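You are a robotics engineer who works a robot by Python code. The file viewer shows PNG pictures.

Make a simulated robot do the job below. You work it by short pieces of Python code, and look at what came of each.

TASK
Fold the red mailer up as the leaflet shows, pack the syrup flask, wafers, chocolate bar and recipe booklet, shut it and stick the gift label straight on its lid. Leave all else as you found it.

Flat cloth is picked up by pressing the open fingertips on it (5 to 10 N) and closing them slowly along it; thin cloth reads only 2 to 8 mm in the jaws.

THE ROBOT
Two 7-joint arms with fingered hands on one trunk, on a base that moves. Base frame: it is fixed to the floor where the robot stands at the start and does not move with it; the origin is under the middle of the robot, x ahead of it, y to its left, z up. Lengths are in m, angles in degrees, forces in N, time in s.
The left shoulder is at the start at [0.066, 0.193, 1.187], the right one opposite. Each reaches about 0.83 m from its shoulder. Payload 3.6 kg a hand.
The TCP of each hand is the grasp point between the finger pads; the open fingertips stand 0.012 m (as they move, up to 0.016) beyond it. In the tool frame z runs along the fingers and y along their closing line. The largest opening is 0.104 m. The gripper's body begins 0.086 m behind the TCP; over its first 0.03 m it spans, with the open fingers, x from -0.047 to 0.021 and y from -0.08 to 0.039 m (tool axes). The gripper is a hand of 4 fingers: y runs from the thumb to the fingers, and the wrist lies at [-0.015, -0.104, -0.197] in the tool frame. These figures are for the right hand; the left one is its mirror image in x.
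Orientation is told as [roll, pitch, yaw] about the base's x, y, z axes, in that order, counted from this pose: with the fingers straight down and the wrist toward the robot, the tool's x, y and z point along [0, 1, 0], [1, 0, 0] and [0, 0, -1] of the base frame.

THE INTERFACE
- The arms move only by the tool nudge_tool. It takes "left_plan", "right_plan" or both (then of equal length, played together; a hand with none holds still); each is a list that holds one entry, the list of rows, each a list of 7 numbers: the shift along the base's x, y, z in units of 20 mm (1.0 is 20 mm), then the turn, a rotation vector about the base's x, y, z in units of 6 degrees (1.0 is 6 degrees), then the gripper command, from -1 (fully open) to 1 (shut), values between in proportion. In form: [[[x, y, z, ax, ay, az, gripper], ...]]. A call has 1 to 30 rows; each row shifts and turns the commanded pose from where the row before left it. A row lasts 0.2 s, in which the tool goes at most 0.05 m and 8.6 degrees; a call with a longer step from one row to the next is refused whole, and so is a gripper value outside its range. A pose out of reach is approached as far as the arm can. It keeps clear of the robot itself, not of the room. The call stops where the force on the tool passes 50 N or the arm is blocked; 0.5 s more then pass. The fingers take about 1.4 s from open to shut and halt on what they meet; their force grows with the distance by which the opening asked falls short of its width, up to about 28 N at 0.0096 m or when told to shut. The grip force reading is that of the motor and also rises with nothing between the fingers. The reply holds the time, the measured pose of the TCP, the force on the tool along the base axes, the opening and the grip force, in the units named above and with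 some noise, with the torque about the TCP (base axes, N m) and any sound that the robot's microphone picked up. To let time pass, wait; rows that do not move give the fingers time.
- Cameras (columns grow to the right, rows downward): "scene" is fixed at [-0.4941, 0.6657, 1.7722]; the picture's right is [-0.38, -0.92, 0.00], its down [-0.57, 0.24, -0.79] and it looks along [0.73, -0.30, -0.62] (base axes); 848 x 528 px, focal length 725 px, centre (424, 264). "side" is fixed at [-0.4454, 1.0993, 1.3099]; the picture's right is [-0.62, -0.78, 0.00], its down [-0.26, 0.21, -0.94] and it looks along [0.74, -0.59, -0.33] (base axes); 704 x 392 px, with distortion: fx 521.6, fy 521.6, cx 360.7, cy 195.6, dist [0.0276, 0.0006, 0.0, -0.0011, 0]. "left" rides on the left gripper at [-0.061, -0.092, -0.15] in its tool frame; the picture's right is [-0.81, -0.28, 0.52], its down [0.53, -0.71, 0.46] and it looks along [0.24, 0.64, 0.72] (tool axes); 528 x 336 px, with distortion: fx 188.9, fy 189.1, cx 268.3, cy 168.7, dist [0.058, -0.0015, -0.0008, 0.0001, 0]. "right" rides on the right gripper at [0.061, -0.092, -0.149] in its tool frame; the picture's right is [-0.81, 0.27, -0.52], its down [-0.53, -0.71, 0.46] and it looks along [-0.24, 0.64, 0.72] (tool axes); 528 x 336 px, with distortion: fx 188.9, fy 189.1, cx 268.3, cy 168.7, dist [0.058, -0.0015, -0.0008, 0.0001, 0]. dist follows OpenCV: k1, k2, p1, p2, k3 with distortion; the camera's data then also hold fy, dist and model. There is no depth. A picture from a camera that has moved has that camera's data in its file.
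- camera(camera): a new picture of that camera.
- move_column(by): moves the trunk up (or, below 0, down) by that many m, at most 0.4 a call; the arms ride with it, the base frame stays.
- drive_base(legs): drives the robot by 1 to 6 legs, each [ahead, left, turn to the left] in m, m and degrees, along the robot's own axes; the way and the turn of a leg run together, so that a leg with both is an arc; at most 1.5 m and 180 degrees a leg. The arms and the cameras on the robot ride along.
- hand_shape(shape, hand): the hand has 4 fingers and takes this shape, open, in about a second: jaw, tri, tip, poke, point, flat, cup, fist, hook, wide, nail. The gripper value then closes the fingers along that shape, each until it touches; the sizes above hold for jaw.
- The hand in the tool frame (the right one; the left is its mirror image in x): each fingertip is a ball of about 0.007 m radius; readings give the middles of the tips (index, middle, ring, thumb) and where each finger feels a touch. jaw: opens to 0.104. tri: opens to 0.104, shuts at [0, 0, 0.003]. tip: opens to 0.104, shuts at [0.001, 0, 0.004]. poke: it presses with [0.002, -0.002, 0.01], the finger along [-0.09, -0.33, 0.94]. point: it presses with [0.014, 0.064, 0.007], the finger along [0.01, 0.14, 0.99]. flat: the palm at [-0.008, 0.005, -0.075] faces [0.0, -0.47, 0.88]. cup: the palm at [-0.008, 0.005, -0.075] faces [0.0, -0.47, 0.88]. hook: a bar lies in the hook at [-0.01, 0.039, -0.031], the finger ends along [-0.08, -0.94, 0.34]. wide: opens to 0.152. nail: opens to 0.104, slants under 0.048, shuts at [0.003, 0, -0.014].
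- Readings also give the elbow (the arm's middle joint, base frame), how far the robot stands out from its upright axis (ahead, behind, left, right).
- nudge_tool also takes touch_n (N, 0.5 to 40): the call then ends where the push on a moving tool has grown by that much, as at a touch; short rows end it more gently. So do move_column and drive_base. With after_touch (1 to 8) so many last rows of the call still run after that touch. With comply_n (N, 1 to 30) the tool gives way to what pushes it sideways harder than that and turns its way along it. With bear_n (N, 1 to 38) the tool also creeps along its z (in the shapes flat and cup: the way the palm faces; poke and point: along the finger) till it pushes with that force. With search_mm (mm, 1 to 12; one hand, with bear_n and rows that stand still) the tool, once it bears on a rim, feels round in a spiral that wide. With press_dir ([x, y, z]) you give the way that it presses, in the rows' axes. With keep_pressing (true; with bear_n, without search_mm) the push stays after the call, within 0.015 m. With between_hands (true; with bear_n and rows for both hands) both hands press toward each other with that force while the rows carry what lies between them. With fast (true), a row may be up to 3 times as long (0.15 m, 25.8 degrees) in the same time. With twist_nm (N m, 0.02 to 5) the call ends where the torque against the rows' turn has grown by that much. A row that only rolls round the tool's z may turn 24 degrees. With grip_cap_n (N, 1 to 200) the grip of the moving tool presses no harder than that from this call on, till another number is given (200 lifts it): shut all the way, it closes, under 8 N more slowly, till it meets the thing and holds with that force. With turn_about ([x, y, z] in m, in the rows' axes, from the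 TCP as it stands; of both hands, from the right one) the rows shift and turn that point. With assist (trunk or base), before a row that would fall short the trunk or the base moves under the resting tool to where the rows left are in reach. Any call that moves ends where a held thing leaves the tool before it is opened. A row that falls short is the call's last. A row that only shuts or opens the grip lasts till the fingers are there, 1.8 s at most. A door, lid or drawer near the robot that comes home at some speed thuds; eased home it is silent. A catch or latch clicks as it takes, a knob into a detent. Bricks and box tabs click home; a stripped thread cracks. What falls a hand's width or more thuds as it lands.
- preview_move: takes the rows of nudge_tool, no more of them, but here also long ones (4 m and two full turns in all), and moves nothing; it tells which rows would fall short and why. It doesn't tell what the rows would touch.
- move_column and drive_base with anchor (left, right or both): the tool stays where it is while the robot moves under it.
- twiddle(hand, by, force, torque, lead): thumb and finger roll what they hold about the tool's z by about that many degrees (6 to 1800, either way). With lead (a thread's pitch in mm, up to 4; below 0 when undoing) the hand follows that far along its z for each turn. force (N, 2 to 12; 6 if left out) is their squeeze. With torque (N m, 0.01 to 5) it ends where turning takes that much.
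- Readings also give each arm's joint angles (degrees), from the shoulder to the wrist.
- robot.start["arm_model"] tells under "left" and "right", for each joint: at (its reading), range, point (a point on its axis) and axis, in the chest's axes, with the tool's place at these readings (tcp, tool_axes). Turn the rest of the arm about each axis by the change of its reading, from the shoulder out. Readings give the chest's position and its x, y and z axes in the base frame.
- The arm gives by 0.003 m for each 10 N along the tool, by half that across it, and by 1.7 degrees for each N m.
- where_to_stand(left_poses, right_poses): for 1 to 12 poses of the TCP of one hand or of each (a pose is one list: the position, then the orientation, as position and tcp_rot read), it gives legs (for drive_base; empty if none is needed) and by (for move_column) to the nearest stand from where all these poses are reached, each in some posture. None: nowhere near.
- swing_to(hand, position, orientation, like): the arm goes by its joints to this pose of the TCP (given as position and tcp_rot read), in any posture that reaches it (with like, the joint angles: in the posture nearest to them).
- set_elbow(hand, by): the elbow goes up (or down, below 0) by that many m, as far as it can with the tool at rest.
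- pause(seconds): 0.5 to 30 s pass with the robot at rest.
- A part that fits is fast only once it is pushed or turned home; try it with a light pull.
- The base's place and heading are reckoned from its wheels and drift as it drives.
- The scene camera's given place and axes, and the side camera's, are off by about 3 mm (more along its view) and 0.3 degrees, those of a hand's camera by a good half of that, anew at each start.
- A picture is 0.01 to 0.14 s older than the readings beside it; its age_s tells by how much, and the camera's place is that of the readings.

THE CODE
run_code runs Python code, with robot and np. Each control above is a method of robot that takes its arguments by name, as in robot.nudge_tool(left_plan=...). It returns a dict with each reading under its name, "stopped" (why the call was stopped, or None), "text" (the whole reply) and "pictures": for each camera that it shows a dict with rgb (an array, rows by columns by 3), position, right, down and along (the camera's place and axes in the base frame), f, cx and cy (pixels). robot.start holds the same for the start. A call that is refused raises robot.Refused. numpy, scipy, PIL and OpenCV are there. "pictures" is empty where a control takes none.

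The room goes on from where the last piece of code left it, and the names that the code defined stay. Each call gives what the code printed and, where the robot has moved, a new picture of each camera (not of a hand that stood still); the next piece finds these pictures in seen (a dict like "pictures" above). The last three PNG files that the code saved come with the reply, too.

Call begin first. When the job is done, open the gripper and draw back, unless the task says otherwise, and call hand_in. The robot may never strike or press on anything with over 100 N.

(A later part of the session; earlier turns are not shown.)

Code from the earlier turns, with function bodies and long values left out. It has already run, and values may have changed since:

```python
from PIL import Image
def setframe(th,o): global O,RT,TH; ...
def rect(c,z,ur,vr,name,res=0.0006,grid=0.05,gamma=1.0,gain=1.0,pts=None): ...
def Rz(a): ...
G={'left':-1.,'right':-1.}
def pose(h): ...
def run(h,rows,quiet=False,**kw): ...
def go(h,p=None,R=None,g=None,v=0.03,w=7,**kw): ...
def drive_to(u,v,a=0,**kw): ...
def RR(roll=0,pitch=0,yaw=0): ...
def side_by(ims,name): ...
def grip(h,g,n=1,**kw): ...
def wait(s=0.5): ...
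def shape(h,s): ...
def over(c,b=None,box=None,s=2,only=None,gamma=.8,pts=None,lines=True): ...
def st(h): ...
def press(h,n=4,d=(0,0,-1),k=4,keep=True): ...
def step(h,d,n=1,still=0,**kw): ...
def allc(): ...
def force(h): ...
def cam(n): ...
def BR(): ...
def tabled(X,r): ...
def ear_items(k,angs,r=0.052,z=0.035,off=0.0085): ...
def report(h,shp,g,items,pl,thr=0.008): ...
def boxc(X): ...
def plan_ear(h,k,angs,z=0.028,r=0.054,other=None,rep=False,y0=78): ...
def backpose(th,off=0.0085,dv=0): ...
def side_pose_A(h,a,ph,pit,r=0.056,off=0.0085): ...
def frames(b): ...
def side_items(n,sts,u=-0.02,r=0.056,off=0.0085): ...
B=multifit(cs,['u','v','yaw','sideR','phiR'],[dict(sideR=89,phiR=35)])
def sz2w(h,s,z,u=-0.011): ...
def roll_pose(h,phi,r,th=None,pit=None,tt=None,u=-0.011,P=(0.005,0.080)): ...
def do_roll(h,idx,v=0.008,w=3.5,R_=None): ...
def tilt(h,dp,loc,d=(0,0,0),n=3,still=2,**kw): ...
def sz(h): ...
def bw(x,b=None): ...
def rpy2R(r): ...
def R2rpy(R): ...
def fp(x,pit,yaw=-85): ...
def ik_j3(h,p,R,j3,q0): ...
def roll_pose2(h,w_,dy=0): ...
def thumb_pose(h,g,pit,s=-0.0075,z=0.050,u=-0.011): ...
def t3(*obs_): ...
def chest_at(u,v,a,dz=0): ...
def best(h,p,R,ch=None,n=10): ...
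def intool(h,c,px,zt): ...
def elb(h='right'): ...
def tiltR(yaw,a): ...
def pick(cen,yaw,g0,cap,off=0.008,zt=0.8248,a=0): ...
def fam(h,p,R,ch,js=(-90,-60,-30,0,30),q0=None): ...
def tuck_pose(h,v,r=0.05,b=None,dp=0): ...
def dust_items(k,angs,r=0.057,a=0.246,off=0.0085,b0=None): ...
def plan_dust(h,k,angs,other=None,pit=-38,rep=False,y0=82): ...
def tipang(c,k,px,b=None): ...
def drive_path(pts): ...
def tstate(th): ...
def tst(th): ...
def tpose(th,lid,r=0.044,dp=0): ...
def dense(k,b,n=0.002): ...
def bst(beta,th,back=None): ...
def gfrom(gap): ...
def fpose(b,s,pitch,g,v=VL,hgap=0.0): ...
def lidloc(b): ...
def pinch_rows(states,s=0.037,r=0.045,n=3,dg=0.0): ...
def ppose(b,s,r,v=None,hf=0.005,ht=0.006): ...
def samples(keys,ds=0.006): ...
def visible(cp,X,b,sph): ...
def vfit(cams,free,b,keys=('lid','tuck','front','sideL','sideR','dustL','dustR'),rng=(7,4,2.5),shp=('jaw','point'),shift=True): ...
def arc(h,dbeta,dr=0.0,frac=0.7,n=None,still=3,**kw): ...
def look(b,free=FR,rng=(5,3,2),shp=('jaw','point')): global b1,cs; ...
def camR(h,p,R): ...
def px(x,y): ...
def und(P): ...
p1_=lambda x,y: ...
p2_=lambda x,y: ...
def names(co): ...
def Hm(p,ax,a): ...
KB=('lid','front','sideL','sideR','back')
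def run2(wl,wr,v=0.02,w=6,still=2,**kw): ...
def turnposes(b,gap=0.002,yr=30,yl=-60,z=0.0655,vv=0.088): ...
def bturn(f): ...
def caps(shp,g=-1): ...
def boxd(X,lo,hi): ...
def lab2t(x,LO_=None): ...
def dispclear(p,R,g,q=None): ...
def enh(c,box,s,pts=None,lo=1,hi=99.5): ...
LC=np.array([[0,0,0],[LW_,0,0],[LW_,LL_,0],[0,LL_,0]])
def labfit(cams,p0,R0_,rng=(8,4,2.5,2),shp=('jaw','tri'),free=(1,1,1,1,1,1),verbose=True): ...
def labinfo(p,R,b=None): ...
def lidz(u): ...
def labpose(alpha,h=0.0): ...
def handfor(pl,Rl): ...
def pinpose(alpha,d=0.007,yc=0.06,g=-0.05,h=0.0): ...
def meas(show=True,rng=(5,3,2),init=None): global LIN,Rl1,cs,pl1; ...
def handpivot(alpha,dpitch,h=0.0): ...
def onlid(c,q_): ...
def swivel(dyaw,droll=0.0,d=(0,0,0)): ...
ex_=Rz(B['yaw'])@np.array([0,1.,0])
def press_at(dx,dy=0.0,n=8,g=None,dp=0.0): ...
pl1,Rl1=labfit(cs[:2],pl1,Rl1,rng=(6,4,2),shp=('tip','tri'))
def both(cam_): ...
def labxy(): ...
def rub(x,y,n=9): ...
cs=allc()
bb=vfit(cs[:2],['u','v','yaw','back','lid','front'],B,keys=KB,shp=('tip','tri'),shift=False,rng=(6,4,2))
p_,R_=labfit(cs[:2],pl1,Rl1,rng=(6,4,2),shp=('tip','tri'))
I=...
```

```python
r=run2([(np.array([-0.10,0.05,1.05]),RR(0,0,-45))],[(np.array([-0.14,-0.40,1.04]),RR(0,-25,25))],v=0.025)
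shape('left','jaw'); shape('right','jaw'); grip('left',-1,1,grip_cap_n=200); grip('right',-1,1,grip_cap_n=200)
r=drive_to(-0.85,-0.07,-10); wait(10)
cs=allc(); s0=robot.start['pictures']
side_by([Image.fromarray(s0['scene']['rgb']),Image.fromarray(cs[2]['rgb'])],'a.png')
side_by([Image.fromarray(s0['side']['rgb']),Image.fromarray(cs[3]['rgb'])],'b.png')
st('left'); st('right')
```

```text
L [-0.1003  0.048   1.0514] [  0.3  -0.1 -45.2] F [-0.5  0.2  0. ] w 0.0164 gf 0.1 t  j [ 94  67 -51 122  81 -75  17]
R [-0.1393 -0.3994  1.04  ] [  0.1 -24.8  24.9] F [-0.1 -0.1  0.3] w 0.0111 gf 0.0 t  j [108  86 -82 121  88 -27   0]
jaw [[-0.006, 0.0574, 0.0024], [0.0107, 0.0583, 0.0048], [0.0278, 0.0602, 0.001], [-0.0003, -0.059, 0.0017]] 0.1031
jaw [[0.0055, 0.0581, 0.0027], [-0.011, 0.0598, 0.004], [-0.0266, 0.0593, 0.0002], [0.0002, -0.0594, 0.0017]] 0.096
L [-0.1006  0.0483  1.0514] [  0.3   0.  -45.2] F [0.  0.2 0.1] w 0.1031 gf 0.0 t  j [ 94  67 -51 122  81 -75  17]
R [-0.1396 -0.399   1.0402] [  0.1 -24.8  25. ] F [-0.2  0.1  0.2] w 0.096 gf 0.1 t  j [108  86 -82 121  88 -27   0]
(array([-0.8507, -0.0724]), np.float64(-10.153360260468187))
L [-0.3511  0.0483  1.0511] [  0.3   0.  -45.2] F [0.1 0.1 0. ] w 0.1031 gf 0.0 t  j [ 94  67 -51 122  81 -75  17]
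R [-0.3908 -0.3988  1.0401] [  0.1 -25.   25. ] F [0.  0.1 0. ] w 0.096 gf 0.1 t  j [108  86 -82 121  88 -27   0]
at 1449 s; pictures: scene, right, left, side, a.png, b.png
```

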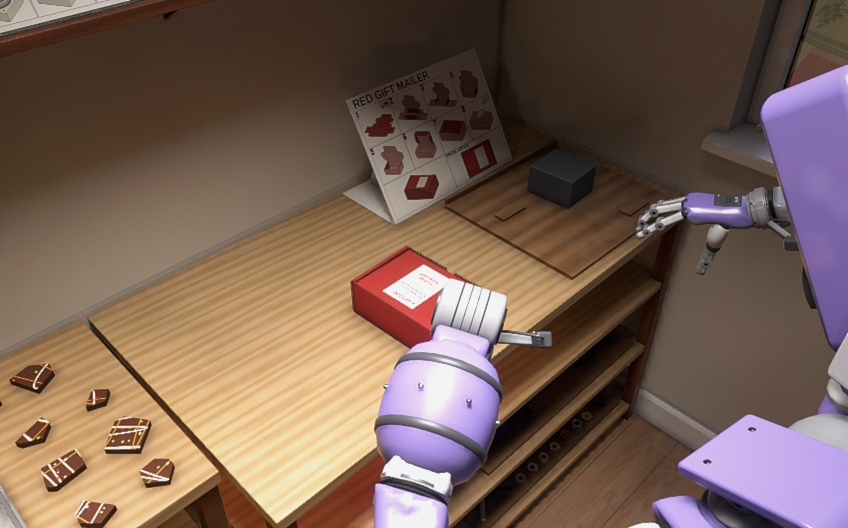

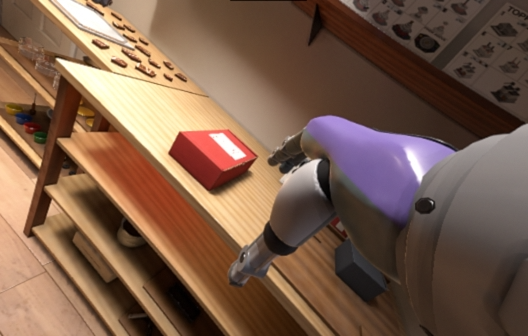

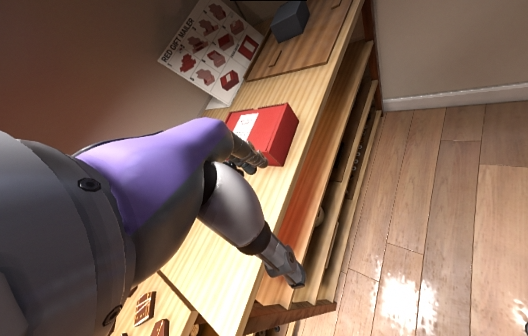

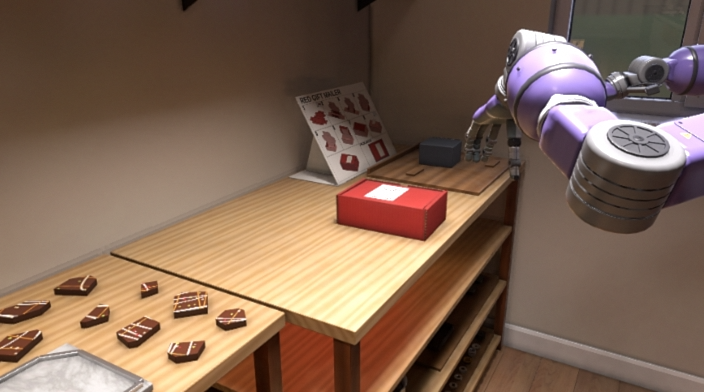

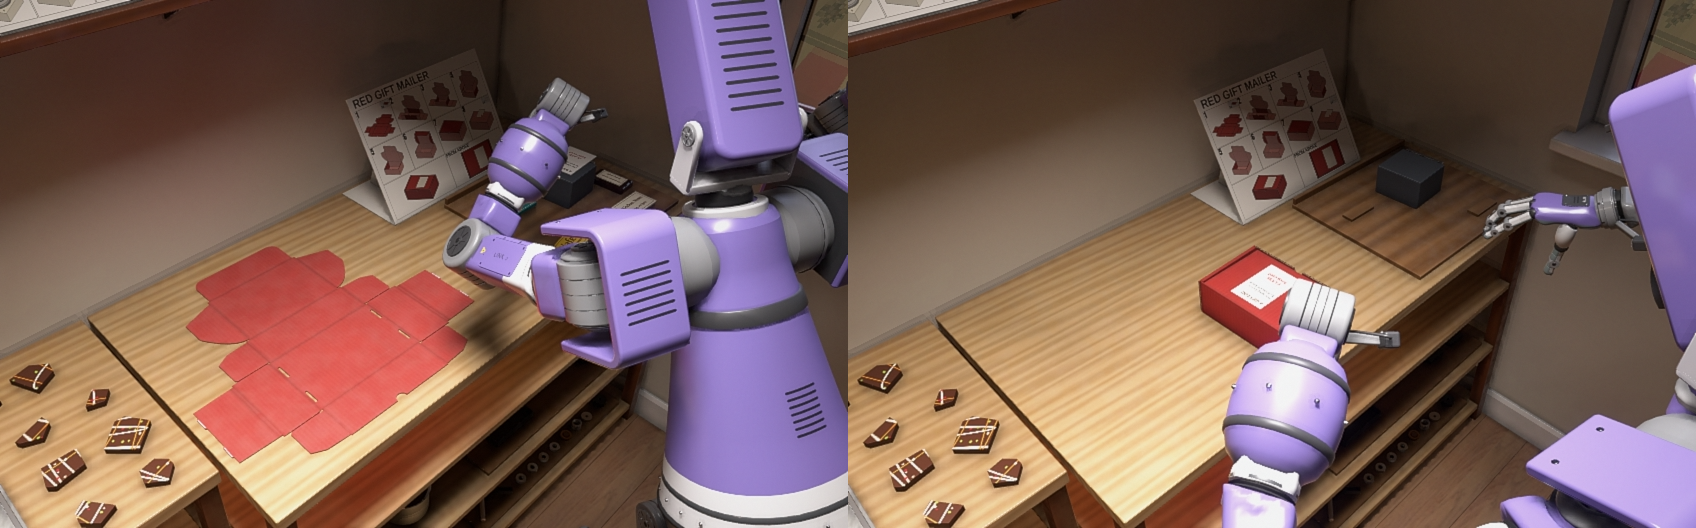

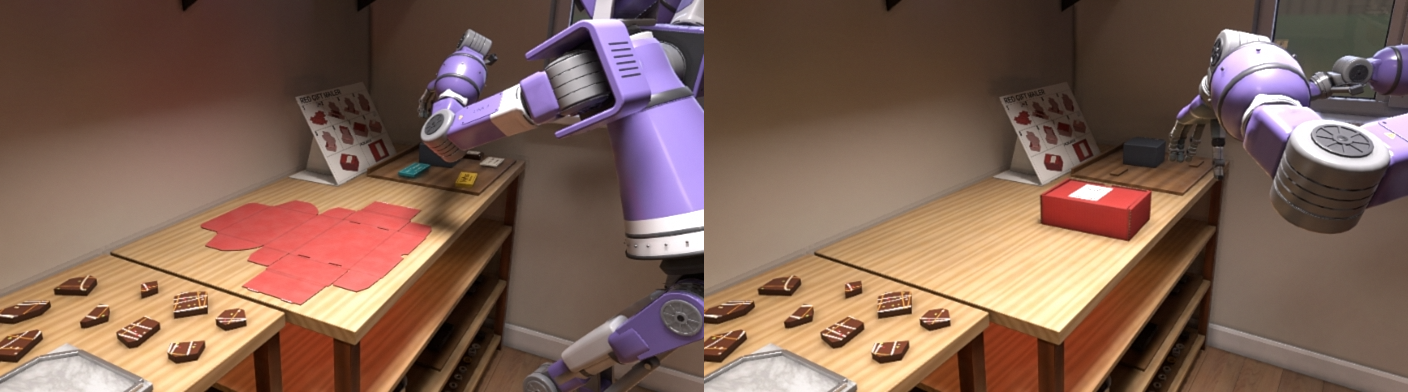

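Request:
hand_in()

```text
Handed in.
```

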